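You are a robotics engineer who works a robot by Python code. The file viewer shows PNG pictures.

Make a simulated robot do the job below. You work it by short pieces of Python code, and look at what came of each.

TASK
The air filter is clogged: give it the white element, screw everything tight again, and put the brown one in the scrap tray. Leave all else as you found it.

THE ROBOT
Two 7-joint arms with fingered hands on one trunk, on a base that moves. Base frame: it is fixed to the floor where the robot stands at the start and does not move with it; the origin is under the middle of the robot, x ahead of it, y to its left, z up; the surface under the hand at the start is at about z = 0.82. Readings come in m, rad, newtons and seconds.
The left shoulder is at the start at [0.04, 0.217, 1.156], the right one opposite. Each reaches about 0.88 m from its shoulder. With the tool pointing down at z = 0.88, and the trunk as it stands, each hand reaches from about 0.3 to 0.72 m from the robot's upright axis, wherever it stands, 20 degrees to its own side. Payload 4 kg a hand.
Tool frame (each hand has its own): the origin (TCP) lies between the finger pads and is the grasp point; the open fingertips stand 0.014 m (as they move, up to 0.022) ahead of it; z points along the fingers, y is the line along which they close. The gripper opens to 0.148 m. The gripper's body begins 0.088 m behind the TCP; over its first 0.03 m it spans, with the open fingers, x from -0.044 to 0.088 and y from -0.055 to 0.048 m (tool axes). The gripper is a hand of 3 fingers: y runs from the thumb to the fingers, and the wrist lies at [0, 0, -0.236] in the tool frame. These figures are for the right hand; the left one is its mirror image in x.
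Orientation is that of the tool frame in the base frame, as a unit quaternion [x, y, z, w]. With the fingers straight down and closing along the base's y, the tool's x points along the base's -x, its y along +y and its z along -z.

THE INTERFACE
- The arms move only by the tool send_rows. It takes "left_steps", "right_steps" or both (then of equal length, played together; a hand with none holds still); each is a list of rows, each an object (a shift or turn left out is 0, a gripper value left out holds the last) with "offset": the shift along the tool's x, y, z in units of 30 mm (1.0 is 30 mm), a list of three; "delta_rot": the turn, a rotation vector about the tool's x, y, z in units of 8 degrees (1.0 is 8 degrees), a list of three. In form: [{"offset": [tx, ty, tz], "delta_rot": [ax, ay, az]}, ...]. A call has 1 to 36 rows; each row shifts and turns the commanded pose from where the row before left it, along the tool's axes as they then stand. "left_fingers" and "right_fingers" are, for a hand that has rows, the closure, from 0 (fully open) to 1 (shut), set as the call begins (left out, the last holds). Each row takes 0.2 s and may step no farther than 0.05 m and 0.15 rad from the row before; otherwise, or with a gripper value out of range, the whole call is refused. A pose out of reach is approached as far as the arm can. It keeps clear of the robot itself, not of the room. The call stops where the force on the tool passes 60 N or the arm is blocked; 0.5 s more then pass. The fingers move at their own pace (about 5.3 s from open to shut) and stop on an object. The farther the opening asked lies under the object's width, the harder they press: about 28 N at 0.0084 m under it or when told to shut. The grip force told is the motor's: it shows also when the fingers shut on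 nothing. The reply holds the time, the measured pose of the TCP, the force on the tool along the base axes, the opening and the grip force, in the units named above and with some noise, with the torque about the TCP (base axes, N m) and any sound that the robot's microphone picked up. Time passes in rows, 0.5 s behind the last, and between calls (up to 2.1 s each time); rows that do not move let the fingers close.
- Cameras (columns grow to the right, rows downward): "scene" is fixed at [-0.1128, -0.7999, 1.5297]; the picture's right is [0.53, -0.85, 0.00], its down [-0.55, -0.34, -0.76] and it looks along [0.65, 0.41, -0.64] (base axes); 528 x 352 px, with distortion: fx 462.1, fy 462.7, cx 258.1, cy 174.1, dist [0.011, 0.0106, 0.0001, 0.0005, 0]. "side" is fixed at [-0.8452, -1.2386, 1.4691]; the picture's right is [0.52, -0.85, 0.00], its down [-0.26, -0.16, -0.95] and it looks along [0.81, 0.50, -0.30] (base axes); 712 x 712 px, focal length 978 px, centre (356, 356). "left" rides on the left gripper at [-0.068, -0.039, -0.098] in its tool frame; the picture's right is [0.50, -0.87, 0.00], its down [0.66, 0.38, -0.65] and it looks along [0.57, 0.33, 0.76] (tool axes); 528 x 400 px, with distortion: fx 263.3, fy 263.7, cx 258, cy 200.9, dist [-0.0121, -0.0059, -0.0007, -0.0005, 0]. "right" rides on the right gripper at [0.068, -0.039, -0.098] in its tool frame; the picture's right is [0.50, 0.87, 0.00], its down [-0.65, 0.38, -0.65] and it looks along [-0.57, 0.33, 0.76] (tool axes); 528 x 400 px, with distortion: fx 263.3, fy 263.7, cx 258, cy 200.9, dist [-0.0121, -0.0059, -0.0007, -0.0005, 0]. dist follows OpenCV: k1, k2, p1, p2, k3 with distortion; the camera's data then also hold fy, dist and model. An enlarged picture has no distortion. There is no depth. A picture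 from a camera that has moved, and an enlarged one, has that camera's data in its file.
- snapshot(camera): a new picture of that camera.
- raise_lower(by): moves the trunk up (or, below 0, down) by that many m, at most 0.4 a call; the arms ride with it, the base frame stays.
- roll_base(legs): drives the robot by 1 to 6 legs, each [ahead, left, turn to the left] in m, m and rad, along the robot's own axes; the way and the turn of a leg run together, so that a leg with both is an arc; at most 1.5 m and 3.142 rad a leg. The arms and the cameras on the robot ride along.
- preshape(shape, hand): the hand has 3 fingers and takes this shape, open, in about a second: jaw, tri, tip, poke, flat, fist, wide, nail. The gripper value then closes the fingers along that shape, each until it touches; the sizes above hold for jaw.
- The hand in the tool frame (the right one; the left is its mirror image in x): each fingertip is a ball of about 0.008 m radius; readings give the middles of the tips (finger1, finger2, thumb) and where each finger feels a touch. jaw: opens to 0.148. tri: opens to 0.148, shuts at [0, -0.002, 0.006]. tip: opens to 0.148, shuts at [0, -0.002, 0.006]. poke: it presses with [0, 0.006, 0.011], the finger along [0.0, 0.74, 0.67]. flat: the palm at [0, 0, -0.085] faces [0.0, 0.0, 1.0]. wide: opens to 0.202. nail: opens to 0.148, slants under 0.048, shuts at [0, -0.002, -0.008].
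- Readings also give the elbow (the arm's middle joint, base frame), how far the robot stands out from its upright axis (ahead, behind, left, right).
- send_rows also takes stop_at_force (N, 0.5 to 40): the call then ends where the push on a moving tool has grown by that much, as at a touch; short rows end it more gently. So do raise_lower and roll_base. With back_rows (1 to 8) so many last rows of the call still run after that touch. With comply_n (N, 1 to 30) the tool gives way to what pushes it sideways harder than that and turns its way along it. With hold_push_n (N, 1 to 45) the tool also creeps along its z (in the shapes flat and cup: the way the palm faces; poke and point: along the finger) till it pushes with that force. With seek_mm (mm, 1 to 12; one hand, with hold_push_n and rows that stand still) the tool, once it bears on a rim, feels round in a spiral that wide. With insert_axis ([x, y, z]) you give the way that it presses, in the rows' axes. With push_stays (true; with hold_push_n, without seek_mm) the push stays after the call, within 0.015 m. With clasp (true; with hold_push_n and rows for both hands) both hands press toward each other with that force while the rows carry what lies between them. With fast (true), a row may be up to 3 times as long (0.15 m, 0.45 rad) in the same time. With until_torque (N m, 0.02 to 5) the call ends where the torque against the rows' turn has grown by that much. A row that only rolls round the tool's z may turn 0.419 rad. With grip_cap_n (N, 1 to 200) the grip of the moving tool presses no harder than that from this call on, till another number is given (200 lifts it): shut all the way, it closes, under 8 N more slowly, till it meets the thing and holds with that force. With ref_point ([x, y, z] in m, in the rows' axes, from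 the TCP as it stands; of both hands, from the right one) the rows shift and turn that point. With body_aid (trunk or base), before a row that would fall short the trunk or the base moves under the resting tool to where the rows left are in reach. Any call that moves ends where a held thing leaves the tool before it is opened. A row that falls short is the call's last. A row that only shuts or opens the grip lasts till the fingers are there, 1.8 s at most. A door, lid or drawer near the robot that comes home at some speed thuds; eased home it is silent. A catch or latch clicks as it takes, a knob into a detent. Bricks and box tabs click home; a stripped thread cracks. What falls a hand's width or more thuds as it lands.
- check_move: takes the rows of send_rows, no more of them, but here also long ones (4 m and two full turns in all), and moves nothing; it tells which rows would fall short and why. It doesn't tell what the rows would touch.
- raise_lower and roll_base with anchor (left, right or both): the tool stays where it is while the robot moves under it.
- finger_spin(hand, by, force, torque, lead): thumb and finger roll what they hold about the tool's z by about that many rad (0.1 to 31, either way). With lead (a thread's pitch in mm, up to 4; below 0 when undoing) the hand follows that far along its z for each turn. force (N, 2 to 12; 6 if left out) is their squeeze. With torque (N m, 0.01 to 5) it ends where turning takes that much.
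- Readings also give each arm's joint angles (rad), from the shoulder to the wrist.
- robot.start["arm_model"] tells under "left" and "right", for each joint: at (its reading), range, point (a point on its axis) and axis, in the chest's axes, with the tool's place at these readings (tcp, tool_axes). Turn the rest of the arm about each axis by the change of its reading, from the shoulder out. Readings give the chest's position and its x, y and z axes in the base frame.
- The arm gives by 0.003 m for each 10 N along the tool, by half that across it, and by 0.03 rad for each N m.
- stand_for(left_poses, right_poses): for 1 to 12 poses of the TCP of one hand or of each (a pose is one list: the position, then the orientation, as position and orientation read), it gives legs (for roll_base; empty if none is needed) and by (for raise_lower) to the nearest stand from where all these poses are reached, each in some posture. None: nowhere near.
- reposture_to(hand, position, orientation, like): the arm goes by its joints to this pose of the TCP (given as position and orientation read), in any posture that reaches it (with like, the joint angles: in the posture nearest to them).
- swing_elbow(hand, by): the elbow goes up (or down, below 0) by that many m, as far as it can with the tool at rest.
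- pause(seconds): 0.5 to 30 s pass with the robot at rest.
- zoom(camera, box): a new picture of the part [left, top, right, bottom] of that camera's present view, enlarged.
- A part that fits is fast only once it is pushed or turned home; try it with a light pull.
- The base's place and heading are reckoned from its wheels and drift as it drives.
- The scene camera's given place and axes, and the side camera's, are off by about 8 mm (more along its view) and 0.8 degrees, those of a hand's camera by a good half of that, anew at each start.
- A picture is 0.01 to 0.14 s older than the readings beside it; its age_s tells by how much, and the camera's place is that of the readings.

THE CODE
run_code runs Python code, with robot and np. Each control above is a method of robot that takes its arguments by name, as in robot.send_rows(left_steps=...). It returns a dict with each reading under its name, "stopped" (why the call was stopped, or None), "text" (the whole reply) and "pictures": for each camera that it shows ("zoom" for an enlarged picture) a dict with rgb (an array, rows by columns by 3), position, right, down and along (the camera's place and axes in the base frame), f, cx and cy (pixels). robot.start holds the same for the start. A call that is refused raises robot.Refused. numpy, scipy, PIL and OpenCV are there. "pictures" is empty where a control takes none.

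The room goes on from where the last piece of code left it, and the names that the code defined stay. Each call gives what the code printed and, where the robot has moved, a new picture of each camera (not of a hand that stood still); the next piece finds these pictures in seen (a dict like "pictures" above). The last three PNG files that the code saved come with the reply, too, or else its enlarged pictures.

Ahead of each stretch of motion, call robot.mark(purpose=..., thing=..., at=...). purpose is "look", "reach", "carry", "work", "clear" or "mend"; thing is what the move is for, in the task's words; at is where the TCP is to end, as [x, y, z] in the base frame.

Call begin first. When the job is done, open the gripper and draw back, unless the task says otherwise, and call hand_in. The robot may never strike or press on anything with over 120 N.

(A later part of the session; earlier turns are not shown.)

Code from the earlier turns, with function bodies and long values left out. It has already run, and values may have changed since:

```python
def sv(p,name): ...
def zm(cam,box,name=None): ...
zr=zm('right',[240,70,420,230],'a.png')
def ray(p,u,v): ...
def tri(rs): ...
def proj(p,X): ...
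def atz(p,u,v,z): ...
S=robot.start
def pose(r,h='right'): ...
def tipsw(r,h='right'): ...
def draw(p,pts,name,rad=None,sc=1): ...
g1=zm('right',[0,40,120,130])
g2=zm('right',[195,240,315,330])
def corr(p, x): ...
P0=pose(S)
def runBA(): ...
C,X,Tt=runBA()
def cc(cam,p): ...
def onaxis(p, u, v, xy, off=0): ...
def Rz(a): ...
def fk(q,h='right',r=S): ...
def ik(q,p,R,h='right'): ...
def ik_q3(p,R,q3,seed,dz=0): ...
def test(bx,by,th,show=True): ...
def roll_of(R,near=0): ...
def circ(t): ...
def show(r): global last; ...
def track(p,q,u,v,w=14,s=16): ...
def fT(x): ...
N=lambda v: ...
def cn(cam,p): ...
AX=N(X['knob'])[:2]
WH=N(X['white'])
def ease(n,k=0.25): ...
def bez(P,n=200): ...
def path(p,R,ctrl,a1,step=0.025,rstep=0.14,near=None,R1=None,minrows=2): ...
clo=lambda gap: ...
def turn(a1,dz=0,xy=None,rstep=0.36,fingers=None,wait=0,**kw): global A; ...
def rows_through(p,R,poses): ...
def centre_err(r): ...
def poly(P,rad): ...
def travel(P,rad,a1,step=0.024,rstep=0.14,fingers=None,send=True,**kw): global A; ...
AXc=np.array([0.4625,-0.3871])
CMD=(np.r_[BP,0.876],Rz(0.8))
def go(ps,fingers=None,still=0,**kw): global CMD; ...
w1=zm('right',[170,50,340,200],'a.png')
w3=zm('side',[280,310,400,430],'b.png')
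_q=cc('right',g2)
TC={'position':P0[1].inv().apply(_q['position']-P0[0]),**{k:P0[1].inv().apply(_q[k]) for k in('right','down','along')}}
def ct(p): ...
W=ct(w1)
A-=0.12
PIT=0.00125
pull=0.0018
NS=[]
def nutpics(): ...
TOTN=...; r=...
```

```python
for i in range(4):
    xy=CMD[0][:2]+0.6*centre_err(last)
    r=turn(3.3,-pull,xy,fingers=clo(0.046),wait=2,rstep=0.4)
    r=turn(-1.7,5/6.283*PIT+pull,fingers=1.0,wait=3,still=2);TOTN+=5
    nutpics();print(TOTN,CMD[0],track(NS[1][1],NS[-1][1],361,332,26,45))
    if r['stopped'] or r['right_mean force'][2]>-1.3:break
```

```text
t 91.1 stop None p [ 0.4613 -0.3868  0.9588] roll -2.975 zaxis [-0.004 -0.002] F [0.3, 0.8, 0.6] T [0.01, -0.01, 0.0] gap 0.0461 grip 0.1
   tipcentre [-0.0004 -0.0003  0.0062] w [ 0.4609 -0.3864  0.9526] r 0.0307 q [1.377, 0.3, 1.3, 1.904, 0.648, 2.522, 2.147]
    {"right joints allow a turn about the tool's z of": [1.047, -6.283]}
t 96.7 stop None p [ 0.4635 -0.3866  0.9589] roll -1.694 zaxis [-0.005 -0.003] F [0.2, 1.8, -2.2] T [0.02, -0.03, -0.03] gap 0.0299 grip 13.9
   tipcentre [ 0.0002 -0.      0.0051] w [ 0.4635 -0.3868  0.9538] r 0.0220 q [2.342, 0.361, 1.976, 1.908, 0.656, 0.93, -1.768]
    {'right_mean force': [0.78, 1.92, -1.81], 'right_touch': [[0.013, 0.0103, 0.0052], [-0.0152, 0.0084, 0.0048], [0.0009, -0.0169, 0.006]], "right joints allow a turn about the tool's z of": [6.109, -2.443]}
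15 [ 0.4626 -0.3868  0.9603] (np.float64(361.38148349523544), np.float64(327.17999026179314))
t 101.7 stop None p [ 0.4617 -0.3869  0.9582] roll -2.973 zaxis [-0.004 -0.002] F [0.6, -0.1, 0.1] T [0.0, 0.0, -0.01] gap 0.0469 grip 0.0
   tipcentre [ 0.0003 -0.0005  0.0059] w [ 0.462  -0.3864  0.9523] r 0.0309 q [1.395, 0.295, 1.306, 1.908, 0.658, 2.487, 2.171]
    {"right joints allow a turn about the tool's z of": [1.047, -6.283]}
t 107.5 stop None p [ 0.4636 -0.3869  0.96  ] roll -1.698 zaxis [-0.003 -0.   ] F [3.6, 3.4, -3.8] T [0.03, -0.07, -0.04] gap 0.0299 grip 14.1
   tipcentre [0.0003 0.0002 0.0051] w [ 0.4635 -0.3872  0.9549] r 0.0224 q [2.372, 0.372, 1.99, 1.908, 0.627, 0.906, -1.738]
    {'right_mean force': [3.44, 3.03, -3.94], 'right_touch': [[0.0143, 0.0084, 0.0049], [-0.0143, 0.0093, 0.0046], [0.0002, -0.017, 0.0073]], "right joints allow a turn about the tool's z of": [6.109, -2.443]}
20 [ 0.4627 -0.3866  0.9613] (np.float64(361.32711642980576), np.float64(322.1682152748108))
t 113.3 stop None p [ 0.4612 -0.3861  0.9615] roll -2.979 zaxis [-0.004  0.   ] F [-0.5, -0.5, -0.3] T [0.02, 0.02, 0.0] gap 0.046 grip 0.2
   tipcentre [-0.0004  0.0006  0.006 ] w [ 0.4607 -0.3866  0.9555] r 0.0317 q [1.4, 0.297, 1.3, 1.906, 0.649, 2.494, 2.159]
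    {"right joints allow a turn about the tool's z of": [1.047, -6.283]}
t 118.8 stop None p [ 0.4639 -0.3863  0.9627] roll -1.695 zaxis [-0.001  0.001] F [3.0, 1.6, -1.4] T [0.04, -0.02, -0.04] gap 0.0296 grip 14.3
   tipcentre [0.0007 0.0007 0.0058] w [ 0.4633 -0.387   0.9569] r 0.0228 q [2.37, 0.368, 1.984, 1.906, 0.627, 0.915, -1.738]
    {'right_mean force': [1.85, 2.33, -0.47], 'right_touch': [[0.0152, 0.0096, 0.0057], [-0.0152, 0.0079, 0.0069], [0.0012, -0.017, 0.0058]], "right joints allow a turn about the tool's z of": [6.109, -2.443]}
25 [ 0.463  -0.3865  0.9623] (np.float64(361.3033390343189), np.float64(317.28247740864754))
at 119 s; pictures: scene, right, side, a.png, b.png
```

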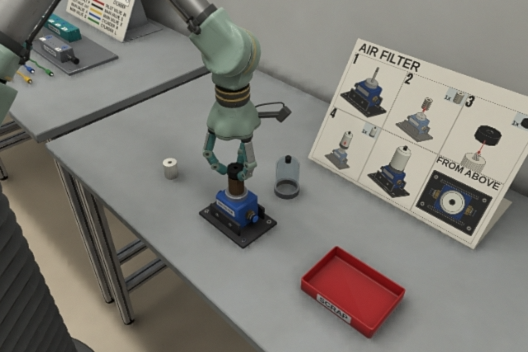

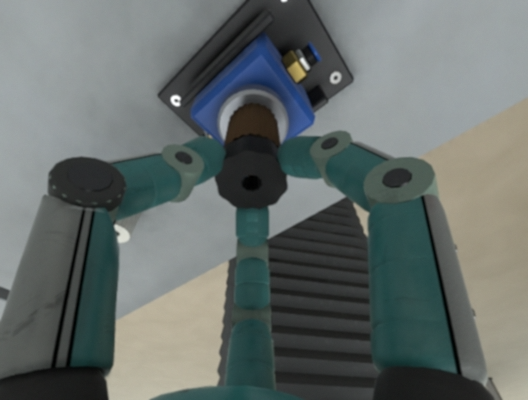

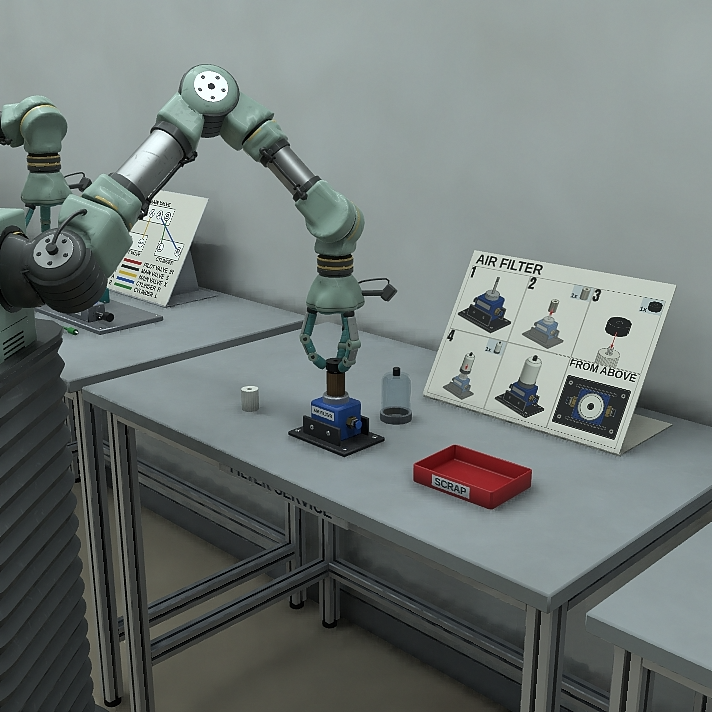

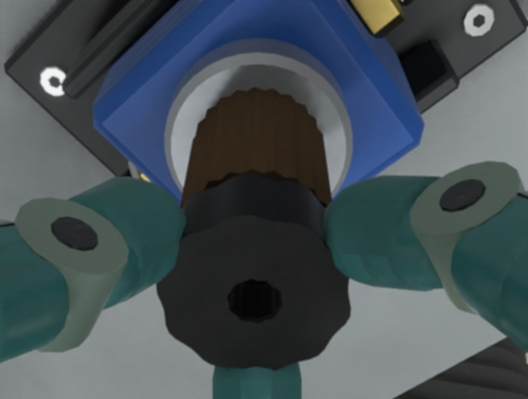

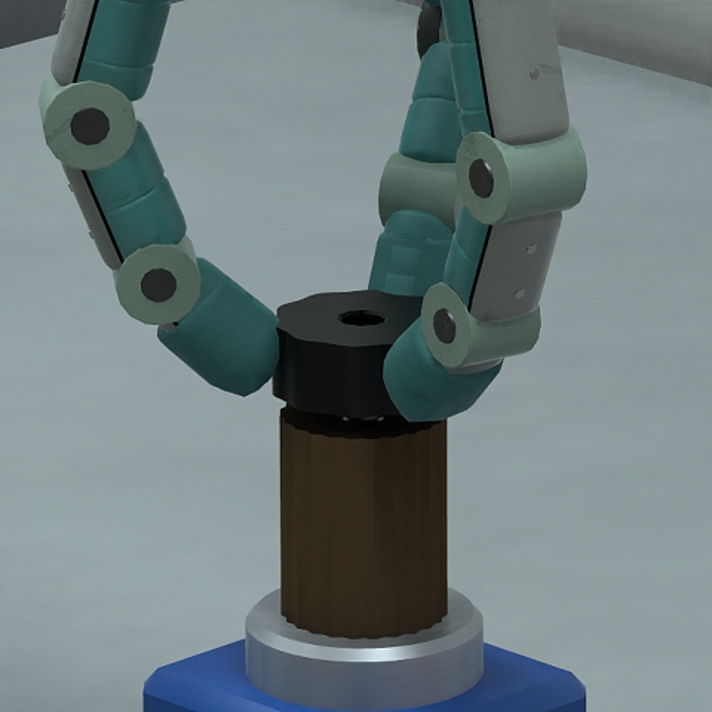

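```python
for i in range(4):
    xy=CMD[0][:2]+0.3*centre_err(last)
    r=turn(3.3,-pull,xy,fingers=clo(0.046),wait=2,rstep=0.4)
    pull=0.0028
    r=turn(-1.7,5/6.283*PIT+pull,fingers=1.0,wait=3,still=2);TOTN+=5
    nutpics();v=track(NS[1][1],NS[-1][1],361,332,26,70);extra=(332-v[1])-(TOTN-10)*0.982
    print(TOTN,CMD[0],v,'extra px',extra)
    if r['stopped'] or abs(extra)>1.5:break
```

```text
t 123.8 stop None p [ 0.4634 -0.3869  0.9618] roll -2.977 zaxis [-0.002  0.002] F [1.0, -0.9, -0.6] T [-0.01, -0.02, -0.02] gap 0.0455 grip 0.0
   tipcentre [-0.      0.0005  0.0063] w [ 0.4633 -0.3874  0.9555] r 0.0309 q [1.407, 0.298, 1.3, 1.901, 0.646, 2.489, 2.166]
    {"right joints allow a turn about the tool's z of": [1.047, -6.283]}
t 129.4 stop None p [ 0.4624 -0.3878  0.9657] roll -1.690 zaxis [-0.001 -0.001] F [-0.1, 0.3, 0.0] T [-0.01, -0.02, -0.01] gap 0.029 grip 14.0
   tipcentre [-0.0001 -0.0003  0.0059] w [ 0.4627 -0.3877  0.9598] r 0.0222 q [2.372, 0.363, 1.979, 1.904, 0.616, 0.922, -1.728]
    {'right_mean force': [0.2, 0.01, -0.31], 'right_touch': [[0.0144, 0.008, 0.0055], [-0.0136, 0.0089, 0.0063], [0.0003, -0.0169, 0.0064]], "right joints allow a turn about the tool's z of": [6.109, -2.443]}
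30 [ 0.463  -0.3865  0.9643] (np.float64(363.84217934310436), np.float64(294.5197213292122)) extra px 17.84027867078781
at 129 s; pictures: scene, right, side, a.png, b.png
```

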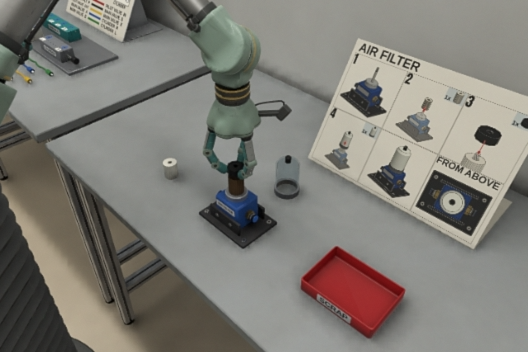

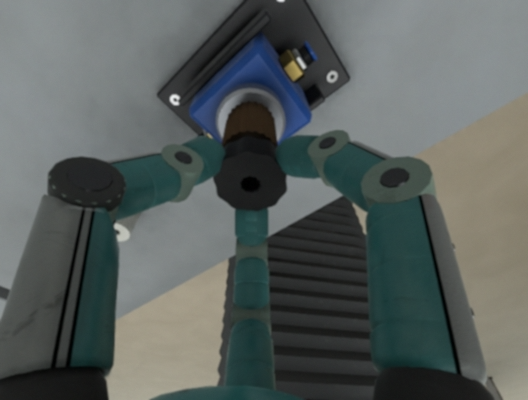

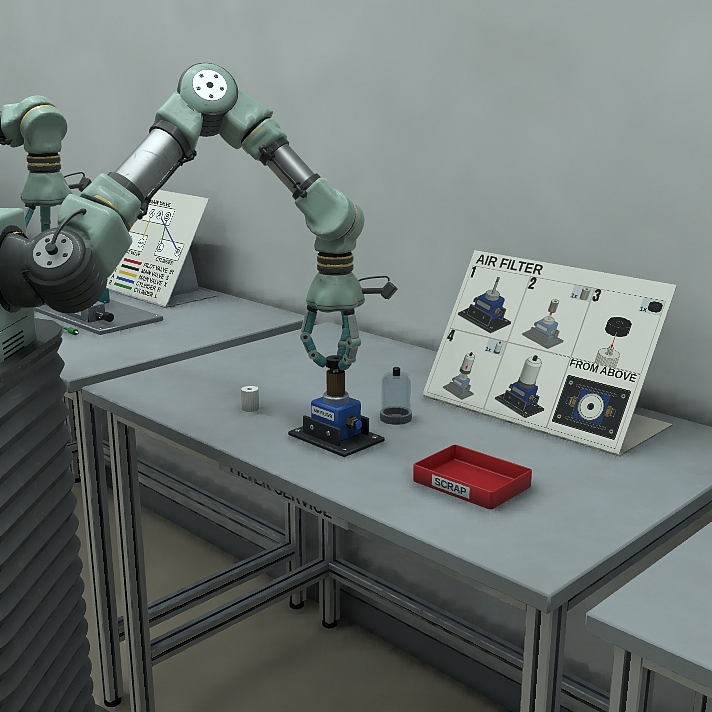

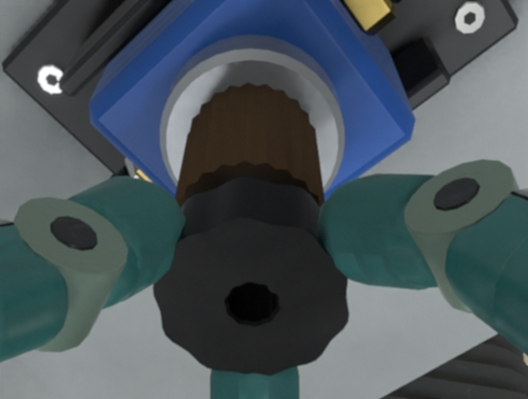

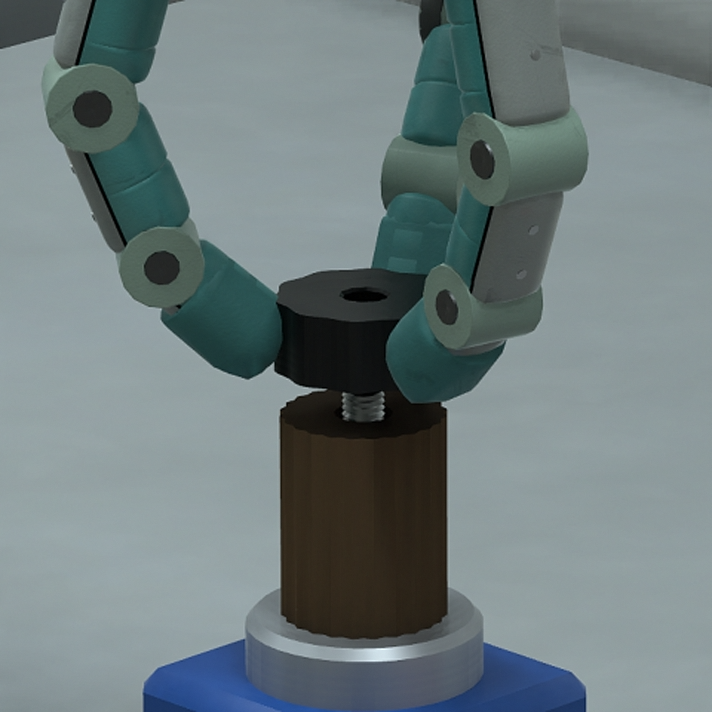

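```python
AXc=np.array([0.4627,-0.3872]);CMD=(np.r_[AXc,0.9653],CMD[1]);NP_=np.array([0.505,-0.53])
robot.mark(purpose='carry',thing='black nut',at=[0.505,-0.53,0.8345])
r=travel([[*AXc,1.0],[*NP_,1.0],[*NP_,0.842]],[(0.025,0.03),(0.07,0.11)],-0.65,still=2)
if r and not r['stopped']:
    r=go([([*NP_,z],Rz(A)) for z in np.arange(0.8405,0.8305,-0.0015)],stop_at_force=2)
w3=zm('side',[370,370,460,460],'b.png');w1=zm('right',[170,70,340,220],'a.png')
stud_s=zm('side',[305,350,365,410],'c.png');stud_c=zm('scene',[205,160,265,220])
```

```text
17 every row is in reach
t 133.4 stop None p [ 0.5031 -0.5308  0.8416] roll -0.645 zaxis [ 0.001 -0.004] F [0.7, -0.2, -0.3] T [-0.02, 0.04, -0.01] gap 0.0292 grip 14.1
   tipcentre [ 0.     -0.0005  0.0051] w [ 0.5034 -0.5313  0.8365] r 0.0220 q [1.827, 0.75, 2.002, 1.285, 0.834, 1.244, -0.878]
    {'right_mean force': [-0.16, -0.39, 0.11], 'right_touch': [[0.015, 0.008, 0.005], [-0.0153, 0.0074, 0.0049], [0.0004, -0.0166, 0.0059]], "right joints allow a turn about the tool's z of": [4.363, -3.316]}
t 135.4 stop stopped in row 7 (right hand): the force on the tool changed by as much as was asked; the commanded pose now lies on the row's line, as far along as the tool got p [ 0.504  -0.5297  0.8351] roll -0.647 zaxis [ 0.    -0.006] F [0.4, 0.5, 0.4] T [-0.01, 0.03, 0.0] gap 0.0293 grip 14.5
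   tipcentre [ 0.     -0.0005  0.0051] w [ 0.5043 -0.5302  0.83  ] r 0.0220 q [1.81, 0.754, 2.019, 1.279, 0.848, 1.232, -0.876]
    {'right_touch': [[0.015, 0.0075, 0.0053], [-0.0145, 0.0075, 0.0046], [-0.0002, -0.0165, 0.0065]], "right joints allow a turn about the tool's z of": [4.189, -3.316], 'stopped in row 7 (right hand)': "the force on the tool changed by as much as was asked; the commanded pose now lies on the row's line, as far along as the tool got"}
at 135 s; pictures: scene, right, side, b.png, a.png, c.png
```

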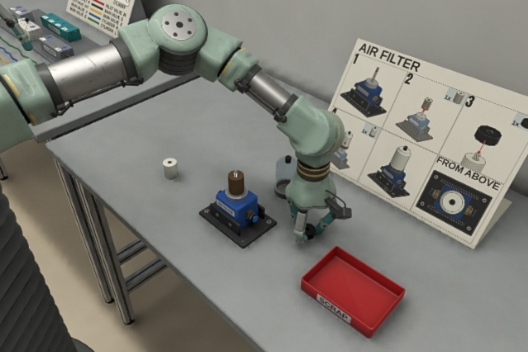

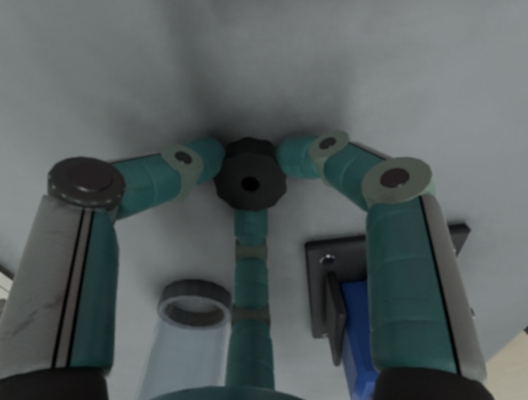

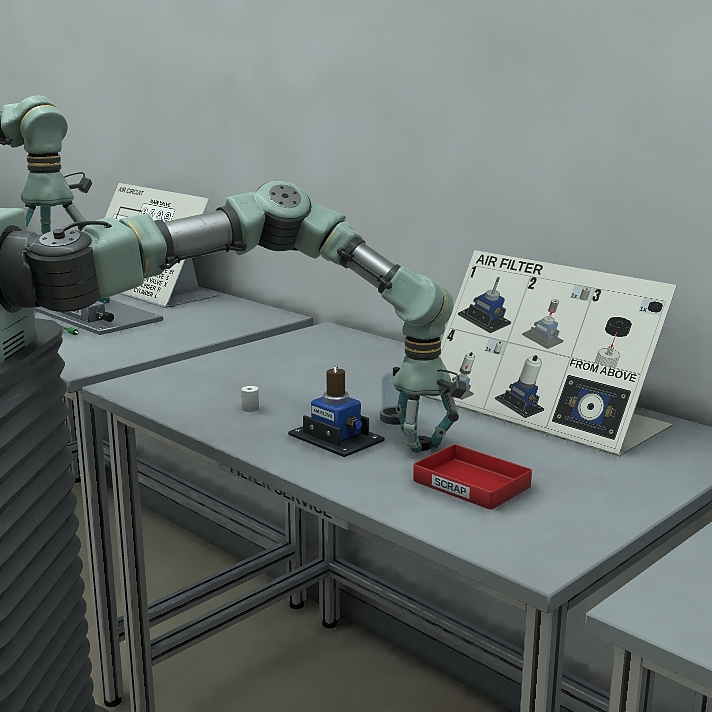

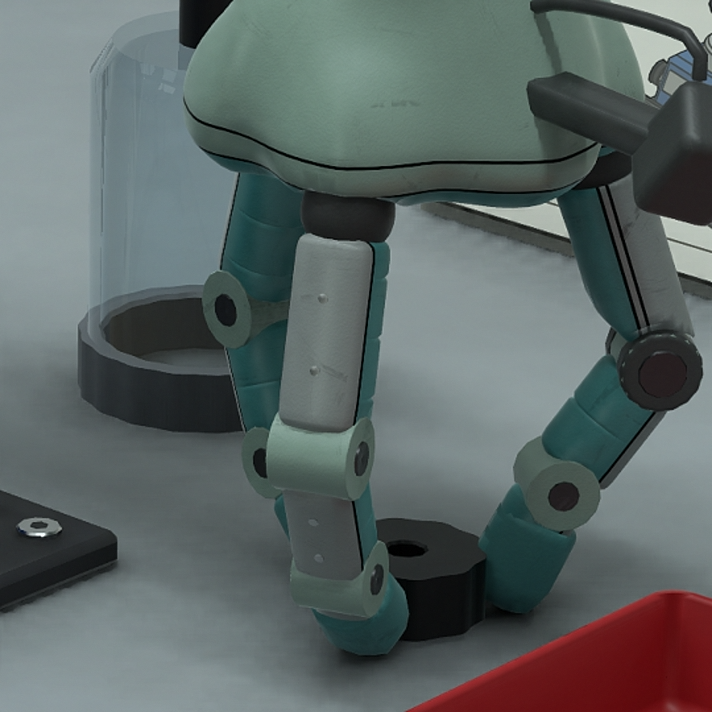

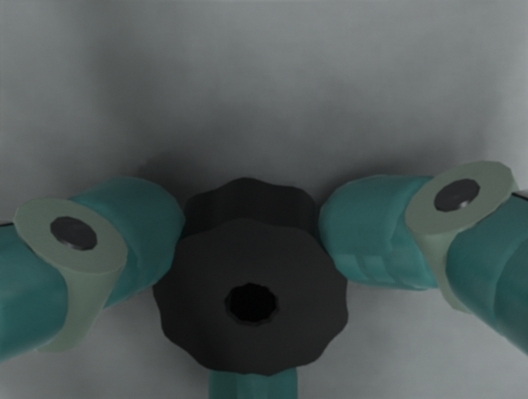

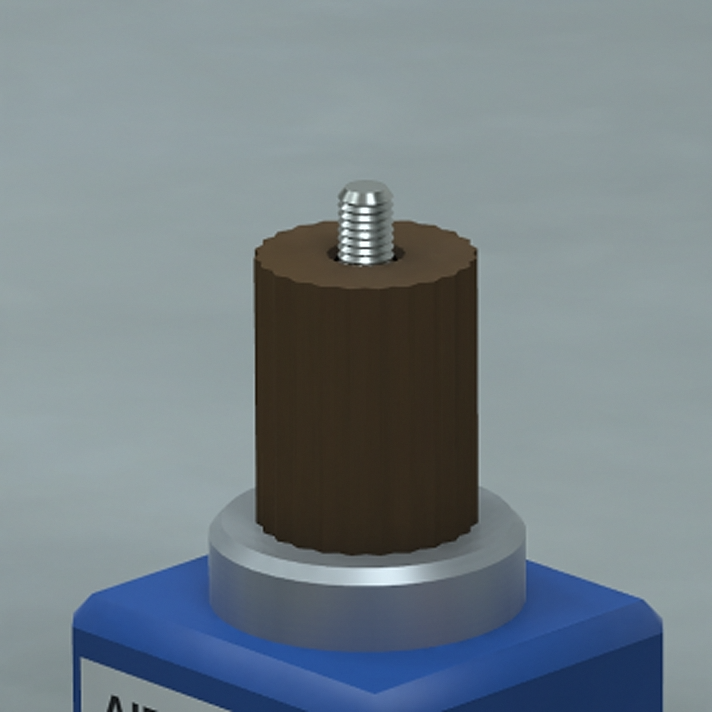

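```python
CMD=(np.array([0.5040,-0.5301,0.8346]),Rz(-0.65));A=-0.65;NP_=CMD[0][:2].copy()
robot.mark(purpose='clear',thing='black nut',at=[0.504,-0.53,0.9])
r=go([],clo(0.052),still=1)
nut_rel=zm('right',[170,70,340,220],'c.png')
robot.mark(purpose='reach',thing='brown element',at=[0.4627,-0.3872,0.933])
r=travel([[*NP_,0.995],[*AXc,0.995],[*AXc,0.933]],[(0.08,0.08),(0.04,0.03)],0.39)
if r and not r['stopped']:
    br0=zm('right',[170,70,340,220])
    r=go([],1.0,still=2,grip_cap_n=10)
    br1=zm('right',[170,90,340,240],'a.png');w3=zm('side',[295,325,375,405],'b.png')
```

```text
t 137.3 stop None p [ 0.5042 -0.5292  0.8354] roll -0.639 zaxis [ 0.001 -0.004] F [-0.3, 1.1, 1.6] T [0.06, -0.04, -0.01] gap 0.0539 grip 0.1
   tipcentre [-0.0012  0.0002  0.0064] w [ 0.5051 -0.5283  0.829 ] r 0.0347 q [1.808, 0.754, 2.019, 1.276, 0.846, 1.239, -0.867]
    {'right_mean force': [-0.14, 0.05, 0.74], 'right_touch': [None, [-0.0314, 0.0183, 0.0156], None], "right joints allow a turn about the tool's z of": [4.189, -3.316]}
18 every row is in reach
t 141.4 stop None p [ 0.4631 -0.3866  0.9328] roll 0.397 zaxis [0.001 0.004] F [0.1, 0.0, 0.6] T [0.01, 0.0, -0.04] gap 0.0531 grip 0.1
   tipcentre [ 0.0001 -0.0006  0.0063] w [ 0.4628 -0.387   0.9265] r 0.0339 q [1.801, 0.264, 1.682, 1.913, 0.944, 1.6, -0.22]
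    {"right joints allow a turn about the tool's z of": [4.014, -4.712]}
t 143.1 stop None p [ 0.4632 -0.3866  0.9329] roll 0.397 zaxis [0.001 0.004] F [0.1, 0.1, 0.5] T [0.0, -0.05, -0.01] gap 0.0293 grip 10.0
   tipcentre [-0.0003 -0.0004  0.0051] w [ 0.4633 -0.387   0.9278] r 0.0207 q [1.801, 0.262, 1.682, 1.915, 0.944, 1.6, -0.222]
    {'right_mean force': [0.11, -0.01, -0.02], 'right_touch': [[0.014, 0.0068, 0.0049], [-0.0123, 0.0082, 0.0052], [0.0004, -0.0162, 0.0048]], "right joints allow a turn about the tool's z of": [4.014, -4.712]}
at 143 s; pictures: scene, right, side, c.png, a.png, b.png
```

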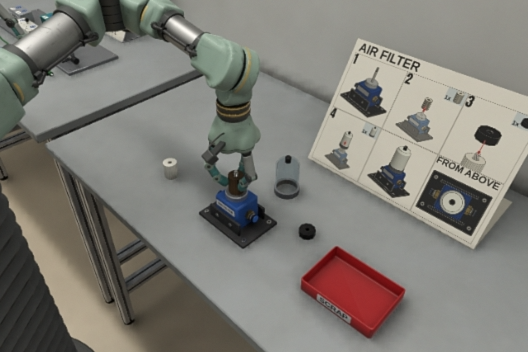

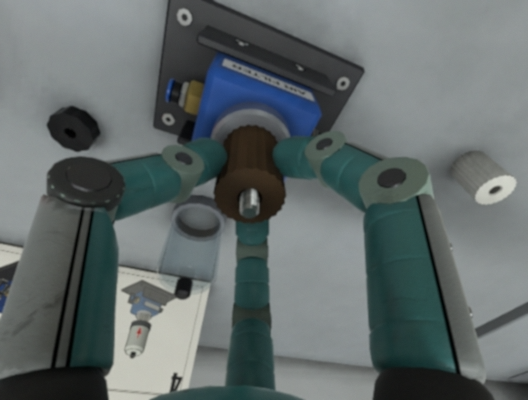

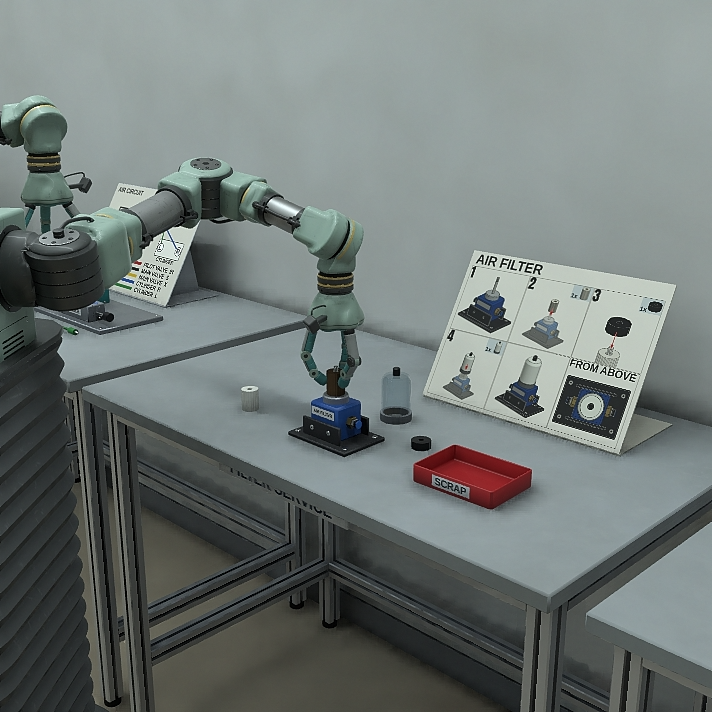

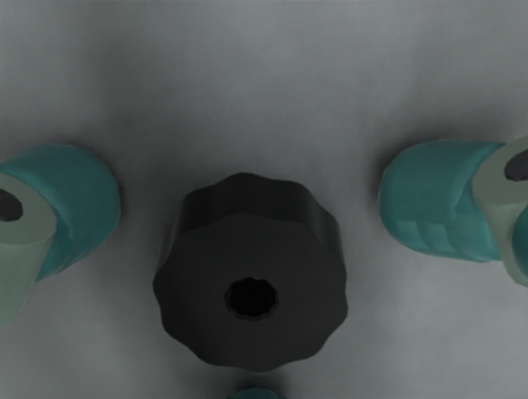

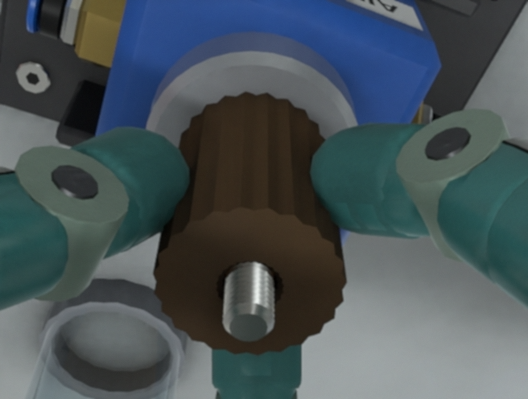

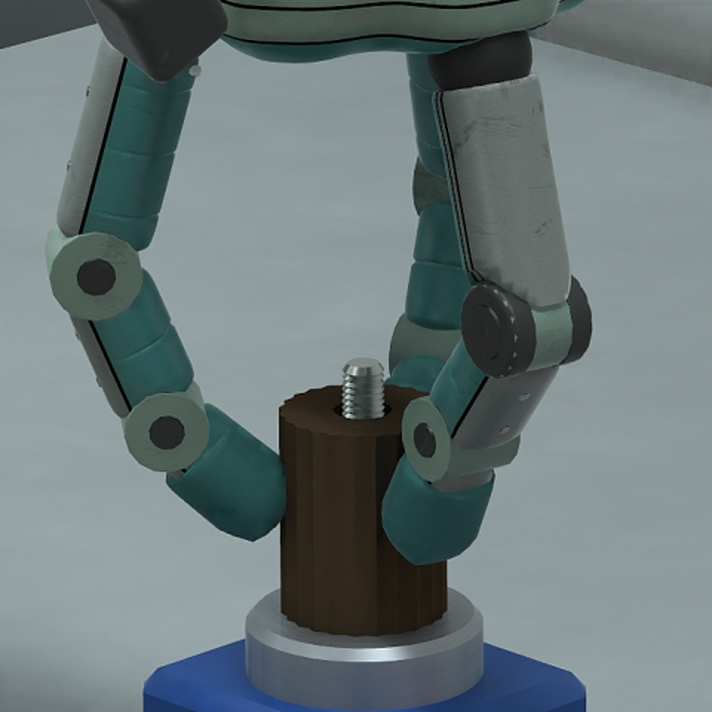

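```python
wv=zm('right',[428,135,528,215],'c.png');wv_pose=(CMD[0].copy(),pose(last)[1]);br_side=w3
TP=np.array([0.415,-0.657])
robot.mark(purpose='carry',thing='brown element',at=[0.415,-0.657,0.854])
pre=[(np.r_[AXc,0.933+d],Rz(A)) for d in (0.002,0.007,0.015,0.025,0.037,0.051)]
Cv=poly([pre[-1][0],[*AXc,1.025],[*TP,1.025],[*TP,0.863]],[(0.033,0.05),(0.14,0.11)]);L=np.r_[0,np.cumsum(np.linalg.norm(np.diff(Cv,axis=0),axis=1)+1e-9)]
v=np.r_[16,19,23,27,[32]*9,28,22,15,9,4];s_=np.cumsum(v)/v.sum();print(L[-1],v.sum())
ps=pre+[(np.array([np.interp(x*L[-1],L,Cv[:,i]) for i in range(3)]),Rz(A)) for x in s_]
ck=robot.check_move(right_steps=rows_through(*CMD,ps))['text'];print(ck)
if ck.startswith('every'):
    r=go(ps,still=2)
    if not r['stopped']:
        r=go([([*TP,z],Rz(A)) for z in np.arange(0.861,0.8485,-0.002)],stop_at_force=2)
w1=zm('right',[170,90,340,240],'a.png');w3=zm('scene',[280,220,430,340],'b.png')
stud_s2=zm('side',[305,350,365,410]);stud_c2=zm('scene',[205,160,265,220])
```

```text
0.4153504319209691 451
every row is in reach
right fingertips at the last pose, as now bent (base frame): [[0.401, -0.64, 0.858], [0.434, -0.653, 0.858], [0.405, -0.676, 0.858]]
t 148.5 stop None p [ 0.4142 -0.6562  0.8621] roll 0.397 zaxis [0.001 0.004] F [-0.2, -0.9, 0.2] T [0.03, 0.03, 0.0] gap 0.029 grip 10.0
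   tipcentre [0.0003 0.0001 0.0057] w [ 0.4139 -0.656   0.8564] r 0.0212 q [1.819, 1.091, 1.843, 0.983, 0.768, 1.468, -0.016]
    {'right_mean force': [-0.36, -0.37, -0.21], 'right_touch': [[0.0129, 0.0077, 0.0054], [-0.0139, 0.0084, 0.0048], [-0.0003, -0.0162, 0.0051]], "right joints allow a turn about the tool's z of": [3.316, -3.665]}
t 150.2 stop stopped in row 6 (right hand): the force on the tool changed by as much as was asked; the commanded pose now lies on the row's line, as far along as the tool got p [ 0.4128 -0.6559  0.855 ] roll 0.397 zaxis [0.001 0.004] F [0.0, 1.0, -0.4] T [-0.02, -0.05, -0.04] gap 0.0291 grip 9.9
   tipcentre [-0.0006 -0.0004  0.0049] w [ 0.4132 -0.6564  0.8501] r 0.0207 q [1.799, 1.098, 1.871, 0.979, 0.773, 1.452, -0.01]
    {'right_touch': [[0.0142, 0.0067, 0.0051], [-0.0136, 0.0075, 0.0046], [-0.0003, -0.0168, 0.0047]], "right joints allow a turn about the tool's z of": [3.316, -3.665], 'stopped in row 6 (right hand)': "the force on the tool changed by as much as was asked; the commanded pose now lies on the row's line, as far along as the tool got"}
at 150 s; pictures: scene, right, side, c.png, a.png, b.png
```

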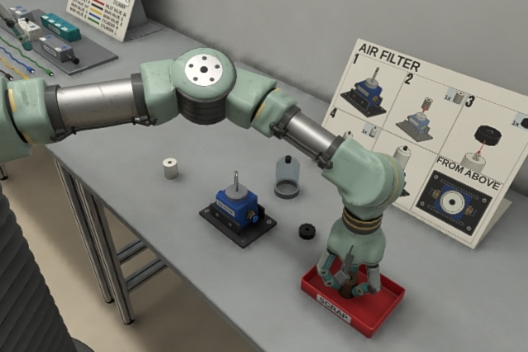

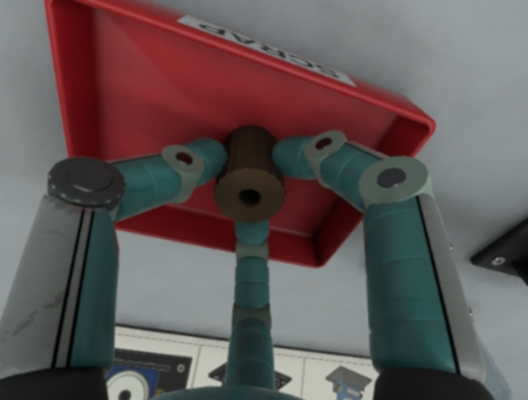

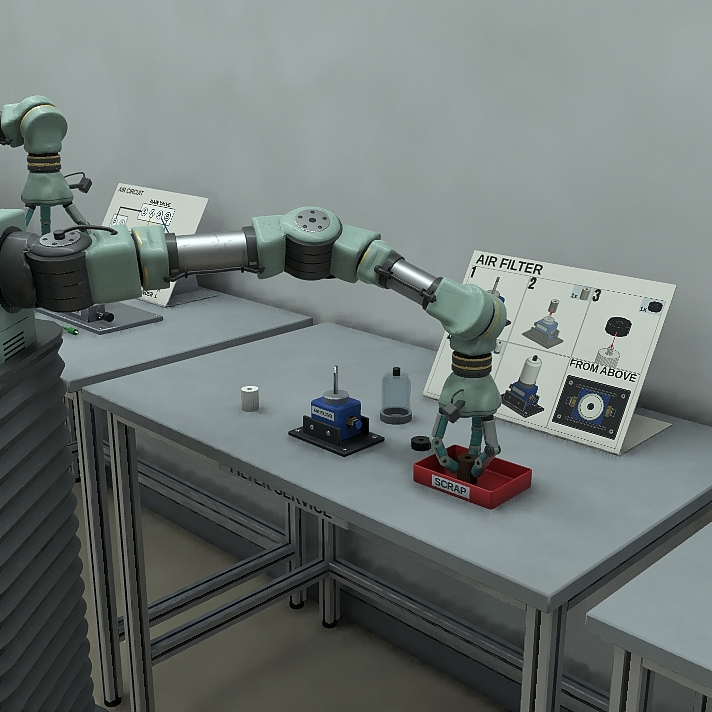

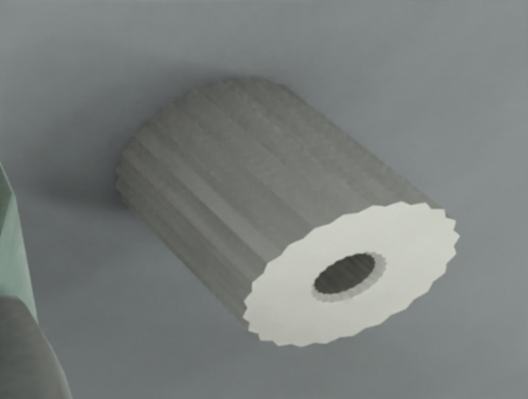

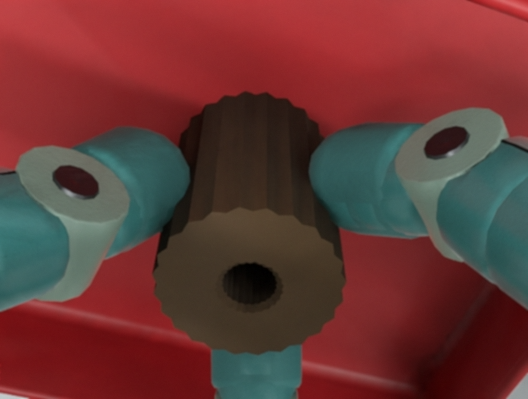

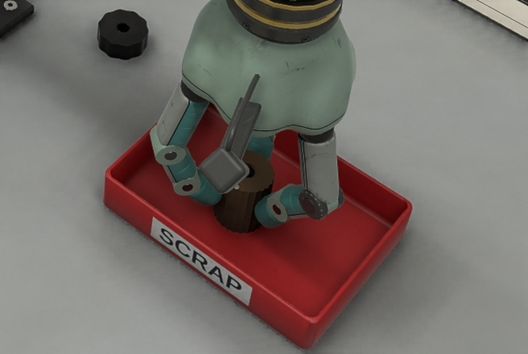

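```python
def cw(p,pose_):
    P,R=pose_;return {**p,'position':P+R.apply(TC['position']),**{k:R.apply(TC[k]) for k in('right','down','along')}}
w_est=atz(cw(wv,wv_pose),350,276,0.860);w_est2=WH[:2]-AX+AXc;print(w_est,w_est2)
WP=(w_est[:2]+w_est2)/2
CMD=(np.array([0.4138,-0.6563,0.8545]),CMD[1]);TP=CMD[0][:2].copy()
robot.mark(purpose='clear',thing='brown element',at=[0.414,-0.656,0.92])
r=go([],clo(0.052),still=1)
robot.mark(purpose='reach',thing='white element',at=[float(WP[0]),float(WP[1]),0.851])
r=travel([[*TP,1.005],[*WP,1.005],[*WP,0.885]],[(0.11,0.16),(0.11,0.105)],0.39,step=0.04)
w1=zm('right',[170,50,340,200],'a.png');w3=zm('side',[210,345,290,425],'b.png');zm('scene',[280,220,430,340],'c.png');
```

```text
[ 0.5005 -0.1745  0.86  ] [ 0.5018 -0.1742]
t 151.6 stop None p [ 0.4128 -0.6557  0.855 ] roll 0.397 zaxis [0.001 0.004] F [0.0, 0.3, -0.5] T [0.03, 0.02, 0.03] gap 0.0523 grip 0.0
   tipcentre [-0.0001 -0.0004  0.0063] w [ 0.4127 -0.6561  0.8487] r 0.0337 q [1.799, 1.096, 1.871, 0.981, 0.773, 1.45, -0.01]
    {'right_mean force': [-0.1, -0.1, 0.21], "right joints allow a turn about the tool's z of": [3.316, -3.665]}
23 every row is in reach
t 156.7 stop None p [ 0.5053 -0.1766  0.886 ] roll 0.399 zaxis [0. 0.] F [0.4, 0.3, -0.4] T [0.0, -0.01, -0.01] gap 0.0525 grip 0.0
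   tipcentre [ 0.0002 -0.0002  0.0062] w [ 0.505  -0.1767  0.8798] r 0.0339 q [1.604, -0.305, 1.714, 2.04, 1.077, 1.728, 0.136]
    {"right joints allow a turn about the tool's z of": [0.0, -3.84]}
at 157 s; pictures: scene, right, side, a.png, b.png, c.png
```

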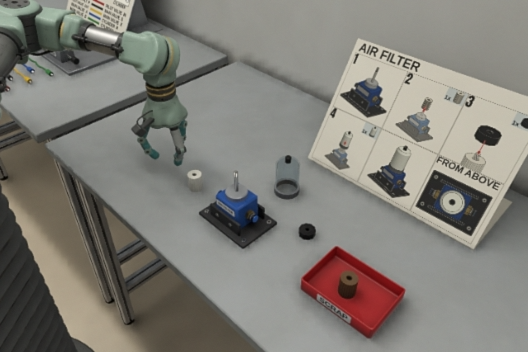

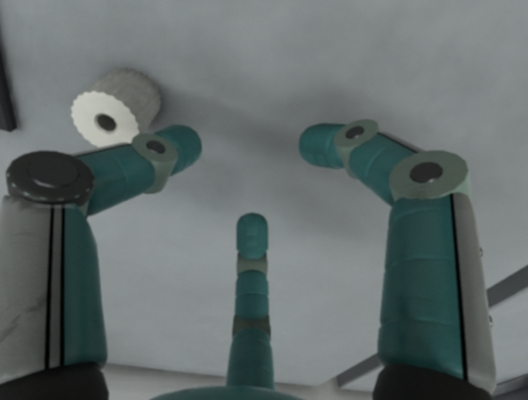

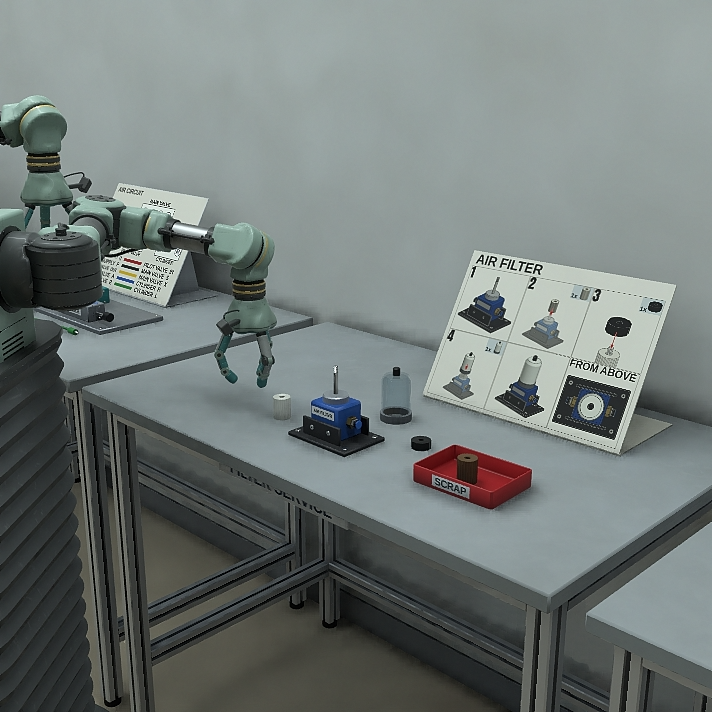

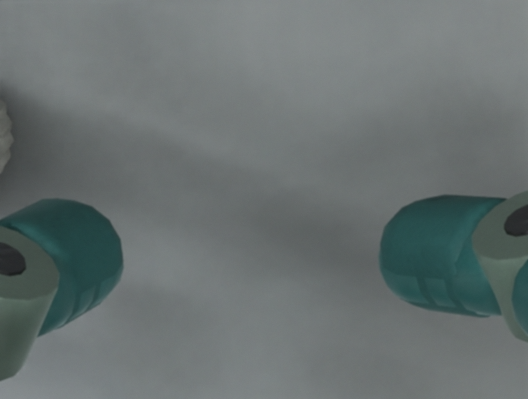

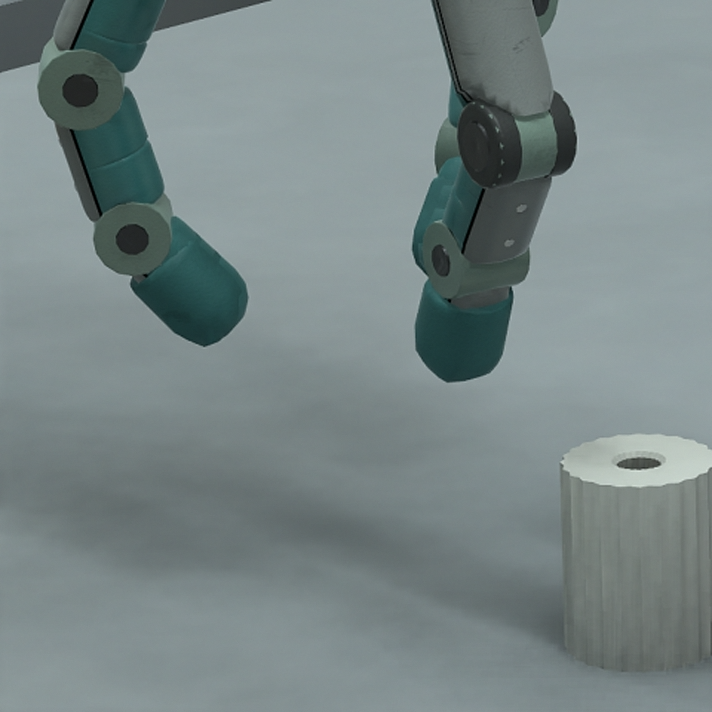

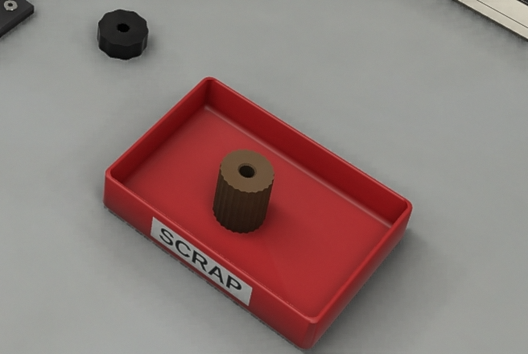

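```python
print(last['text'])
w1=zm('right',[50,55,190,160],'a.png');w3=zm('side',[252,377,312,437],'b.png');w4=zm('scene',[165,151,225,211],'c.png')
```

```text
clock: 156.7
left_position: [0.4003, 0.2075, 1.0966]
left_orientation: [-0.215, 0.977, 0.001, -0.001]
left_ft_force: [0.3, -0.5, 0.0]
left_wrist_torque: [0.01, -0.01, -0.01]
left_finger_gap: 0.1482
left_gripper_force: 0.0
left_shape: jaw
left_fingertips: [[-0.0706, 0.0411, 0.0059], [0.071, 0.041, 0.0058], [0.0001, -0.0817, 0.0057]]
left_joint angles: [1.955, 0.168, -1.52, 1.559, -1.899, 2.079, -0.853]
left_elbow: [0.2203, 0.4202, 1.2947]
right_position: [0.5053, -0.1766, 0.886]
right_orientation: [0.198, 0.98, 0.0, 0.0]
right_ft_force: [0.4, 0.3, -0.4]
right_wrist_torque: [0.0, -0.01, -0.01]
right_finger_gap: 0.0525
right_gripper_force: 0.0
right_shape: jaw
right_fingertips: [[0.0296, 0.0166, 0.0062], [-0.029, 0.017, 0.0062], [-0.0004, -0.0341, 0.0061]]
right_joint angles: [1.604, -0.305, 1.714, 2.04, 1.077, 1.728, 0.136]
right_elbow: [0.3982, 0.0808, 1.1636]
right joints allow a turn about the tool's z of: [0.0, -3.84]
trunk travel left (down, up): [-0.325, 0.181]
robot x, y, heading: [-0.0165, 0.0375, 0.438]
stands out: [0.547, 0.276, 0.305, 0.472]
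chest position: [-0.0132, 0.0377, 1.1535]
chest axes: [[0.9078, 0.4193, -0.0048], [-0.4193, 0.9078, 0.0007], [0.0046, 0.0014, 1.0]]
at 157 s; pictures: a.png, b.png, c.png
```

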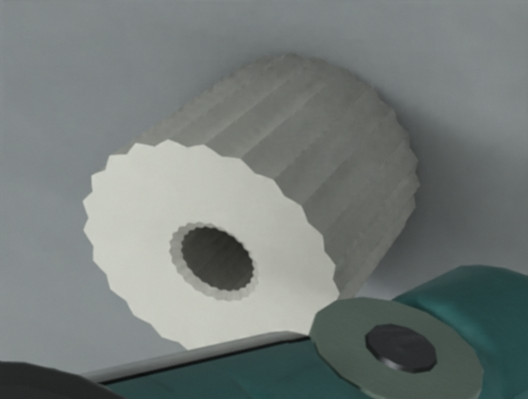

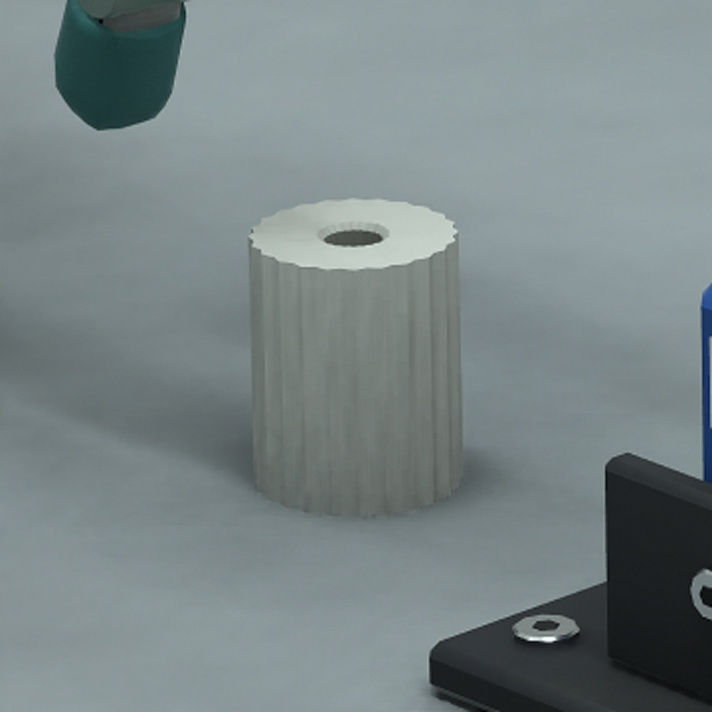

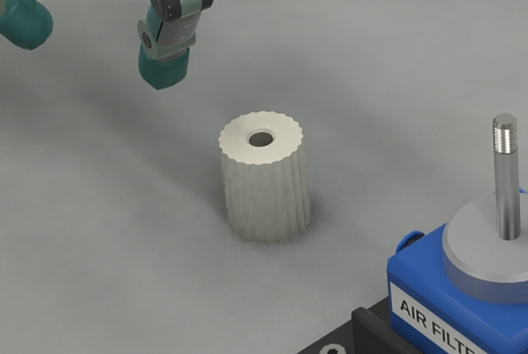

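```python
A=0.398;CMD=(np.array([0.5050,-0.1760,0.8855]),Rz(A))
print(atz(cw(w1,CMD),213,261,0.860))
x,e=tri([ray(cn('side',w3),353,234),ray(cn('scene',w4),261,138)]);print(x,e,x[:2]-AX+AXc)
print(atz(cn('scene',w4),261,138,0.8589)[:2]-AX+AXc)
w5=zm('side',[252,377,312,437]);print(track(w3,w5,353,234,40,20))
print(N(X['s_left']),N(X['s_left']+X['s_right']-X['s_near']))
```

```text
[ 0.4962 -0.2494  0.86  ]
[ 0.4993 -0.2498  0.8587] [np.float64(8.276579006979379e-05), np.float64(8.276579006993151e-05)] [ 0.497 -0.25 ]
[ 0.4968 -0.2503]
(np.float64(353.00090666796314), np.float64(234.00422182213515))
[ 0.4435 -0.3219  0.8283] [ 0.5138 -0.339   0.8283]
at 157 s; pictures: 162_zoom.png
```

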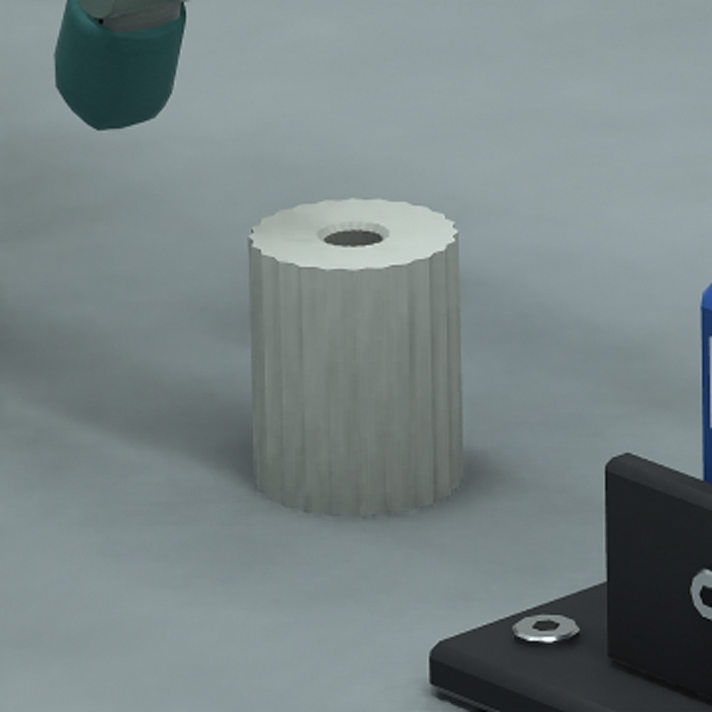

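```python
WP=np.array([0.4964,-0.2497])
robot.mark(purpose='reach',thing='white element',at=[float(WP[0]),float(WP[1]),0.851])
r=go(path(*CMD,[[0.500,-0.22,0.897],[*WP,0.902],[*WP,0.879]],A,step=0.02,near=A))
w1=zm('right',[170,50,340,200]);draw(ct(w1),[[0,0,0.019]],'a.png')
```

```text
t 158.6 stop None p [ 0.4966 -0.2492  0.8805] roll 0.399 zaxis [0. 0.] F [-1.7, 0.2, 0.4] T [-0.01, 0.01, 0.01] gap 0.0525 grip 0.0
   tipcentre [ 0.0002 -0.0002  0.0062] w [ 0.4963 -0.2493  0.8743] r 0.0339 q [1.627, -0.11, 1.738, 2.026, 1.087, 1.679, -0.021]
    {"right joints allow a turn about the tool's z of": [3.665, -4.189]}
at 159 s; pictures: scene, right, side, a.png
```

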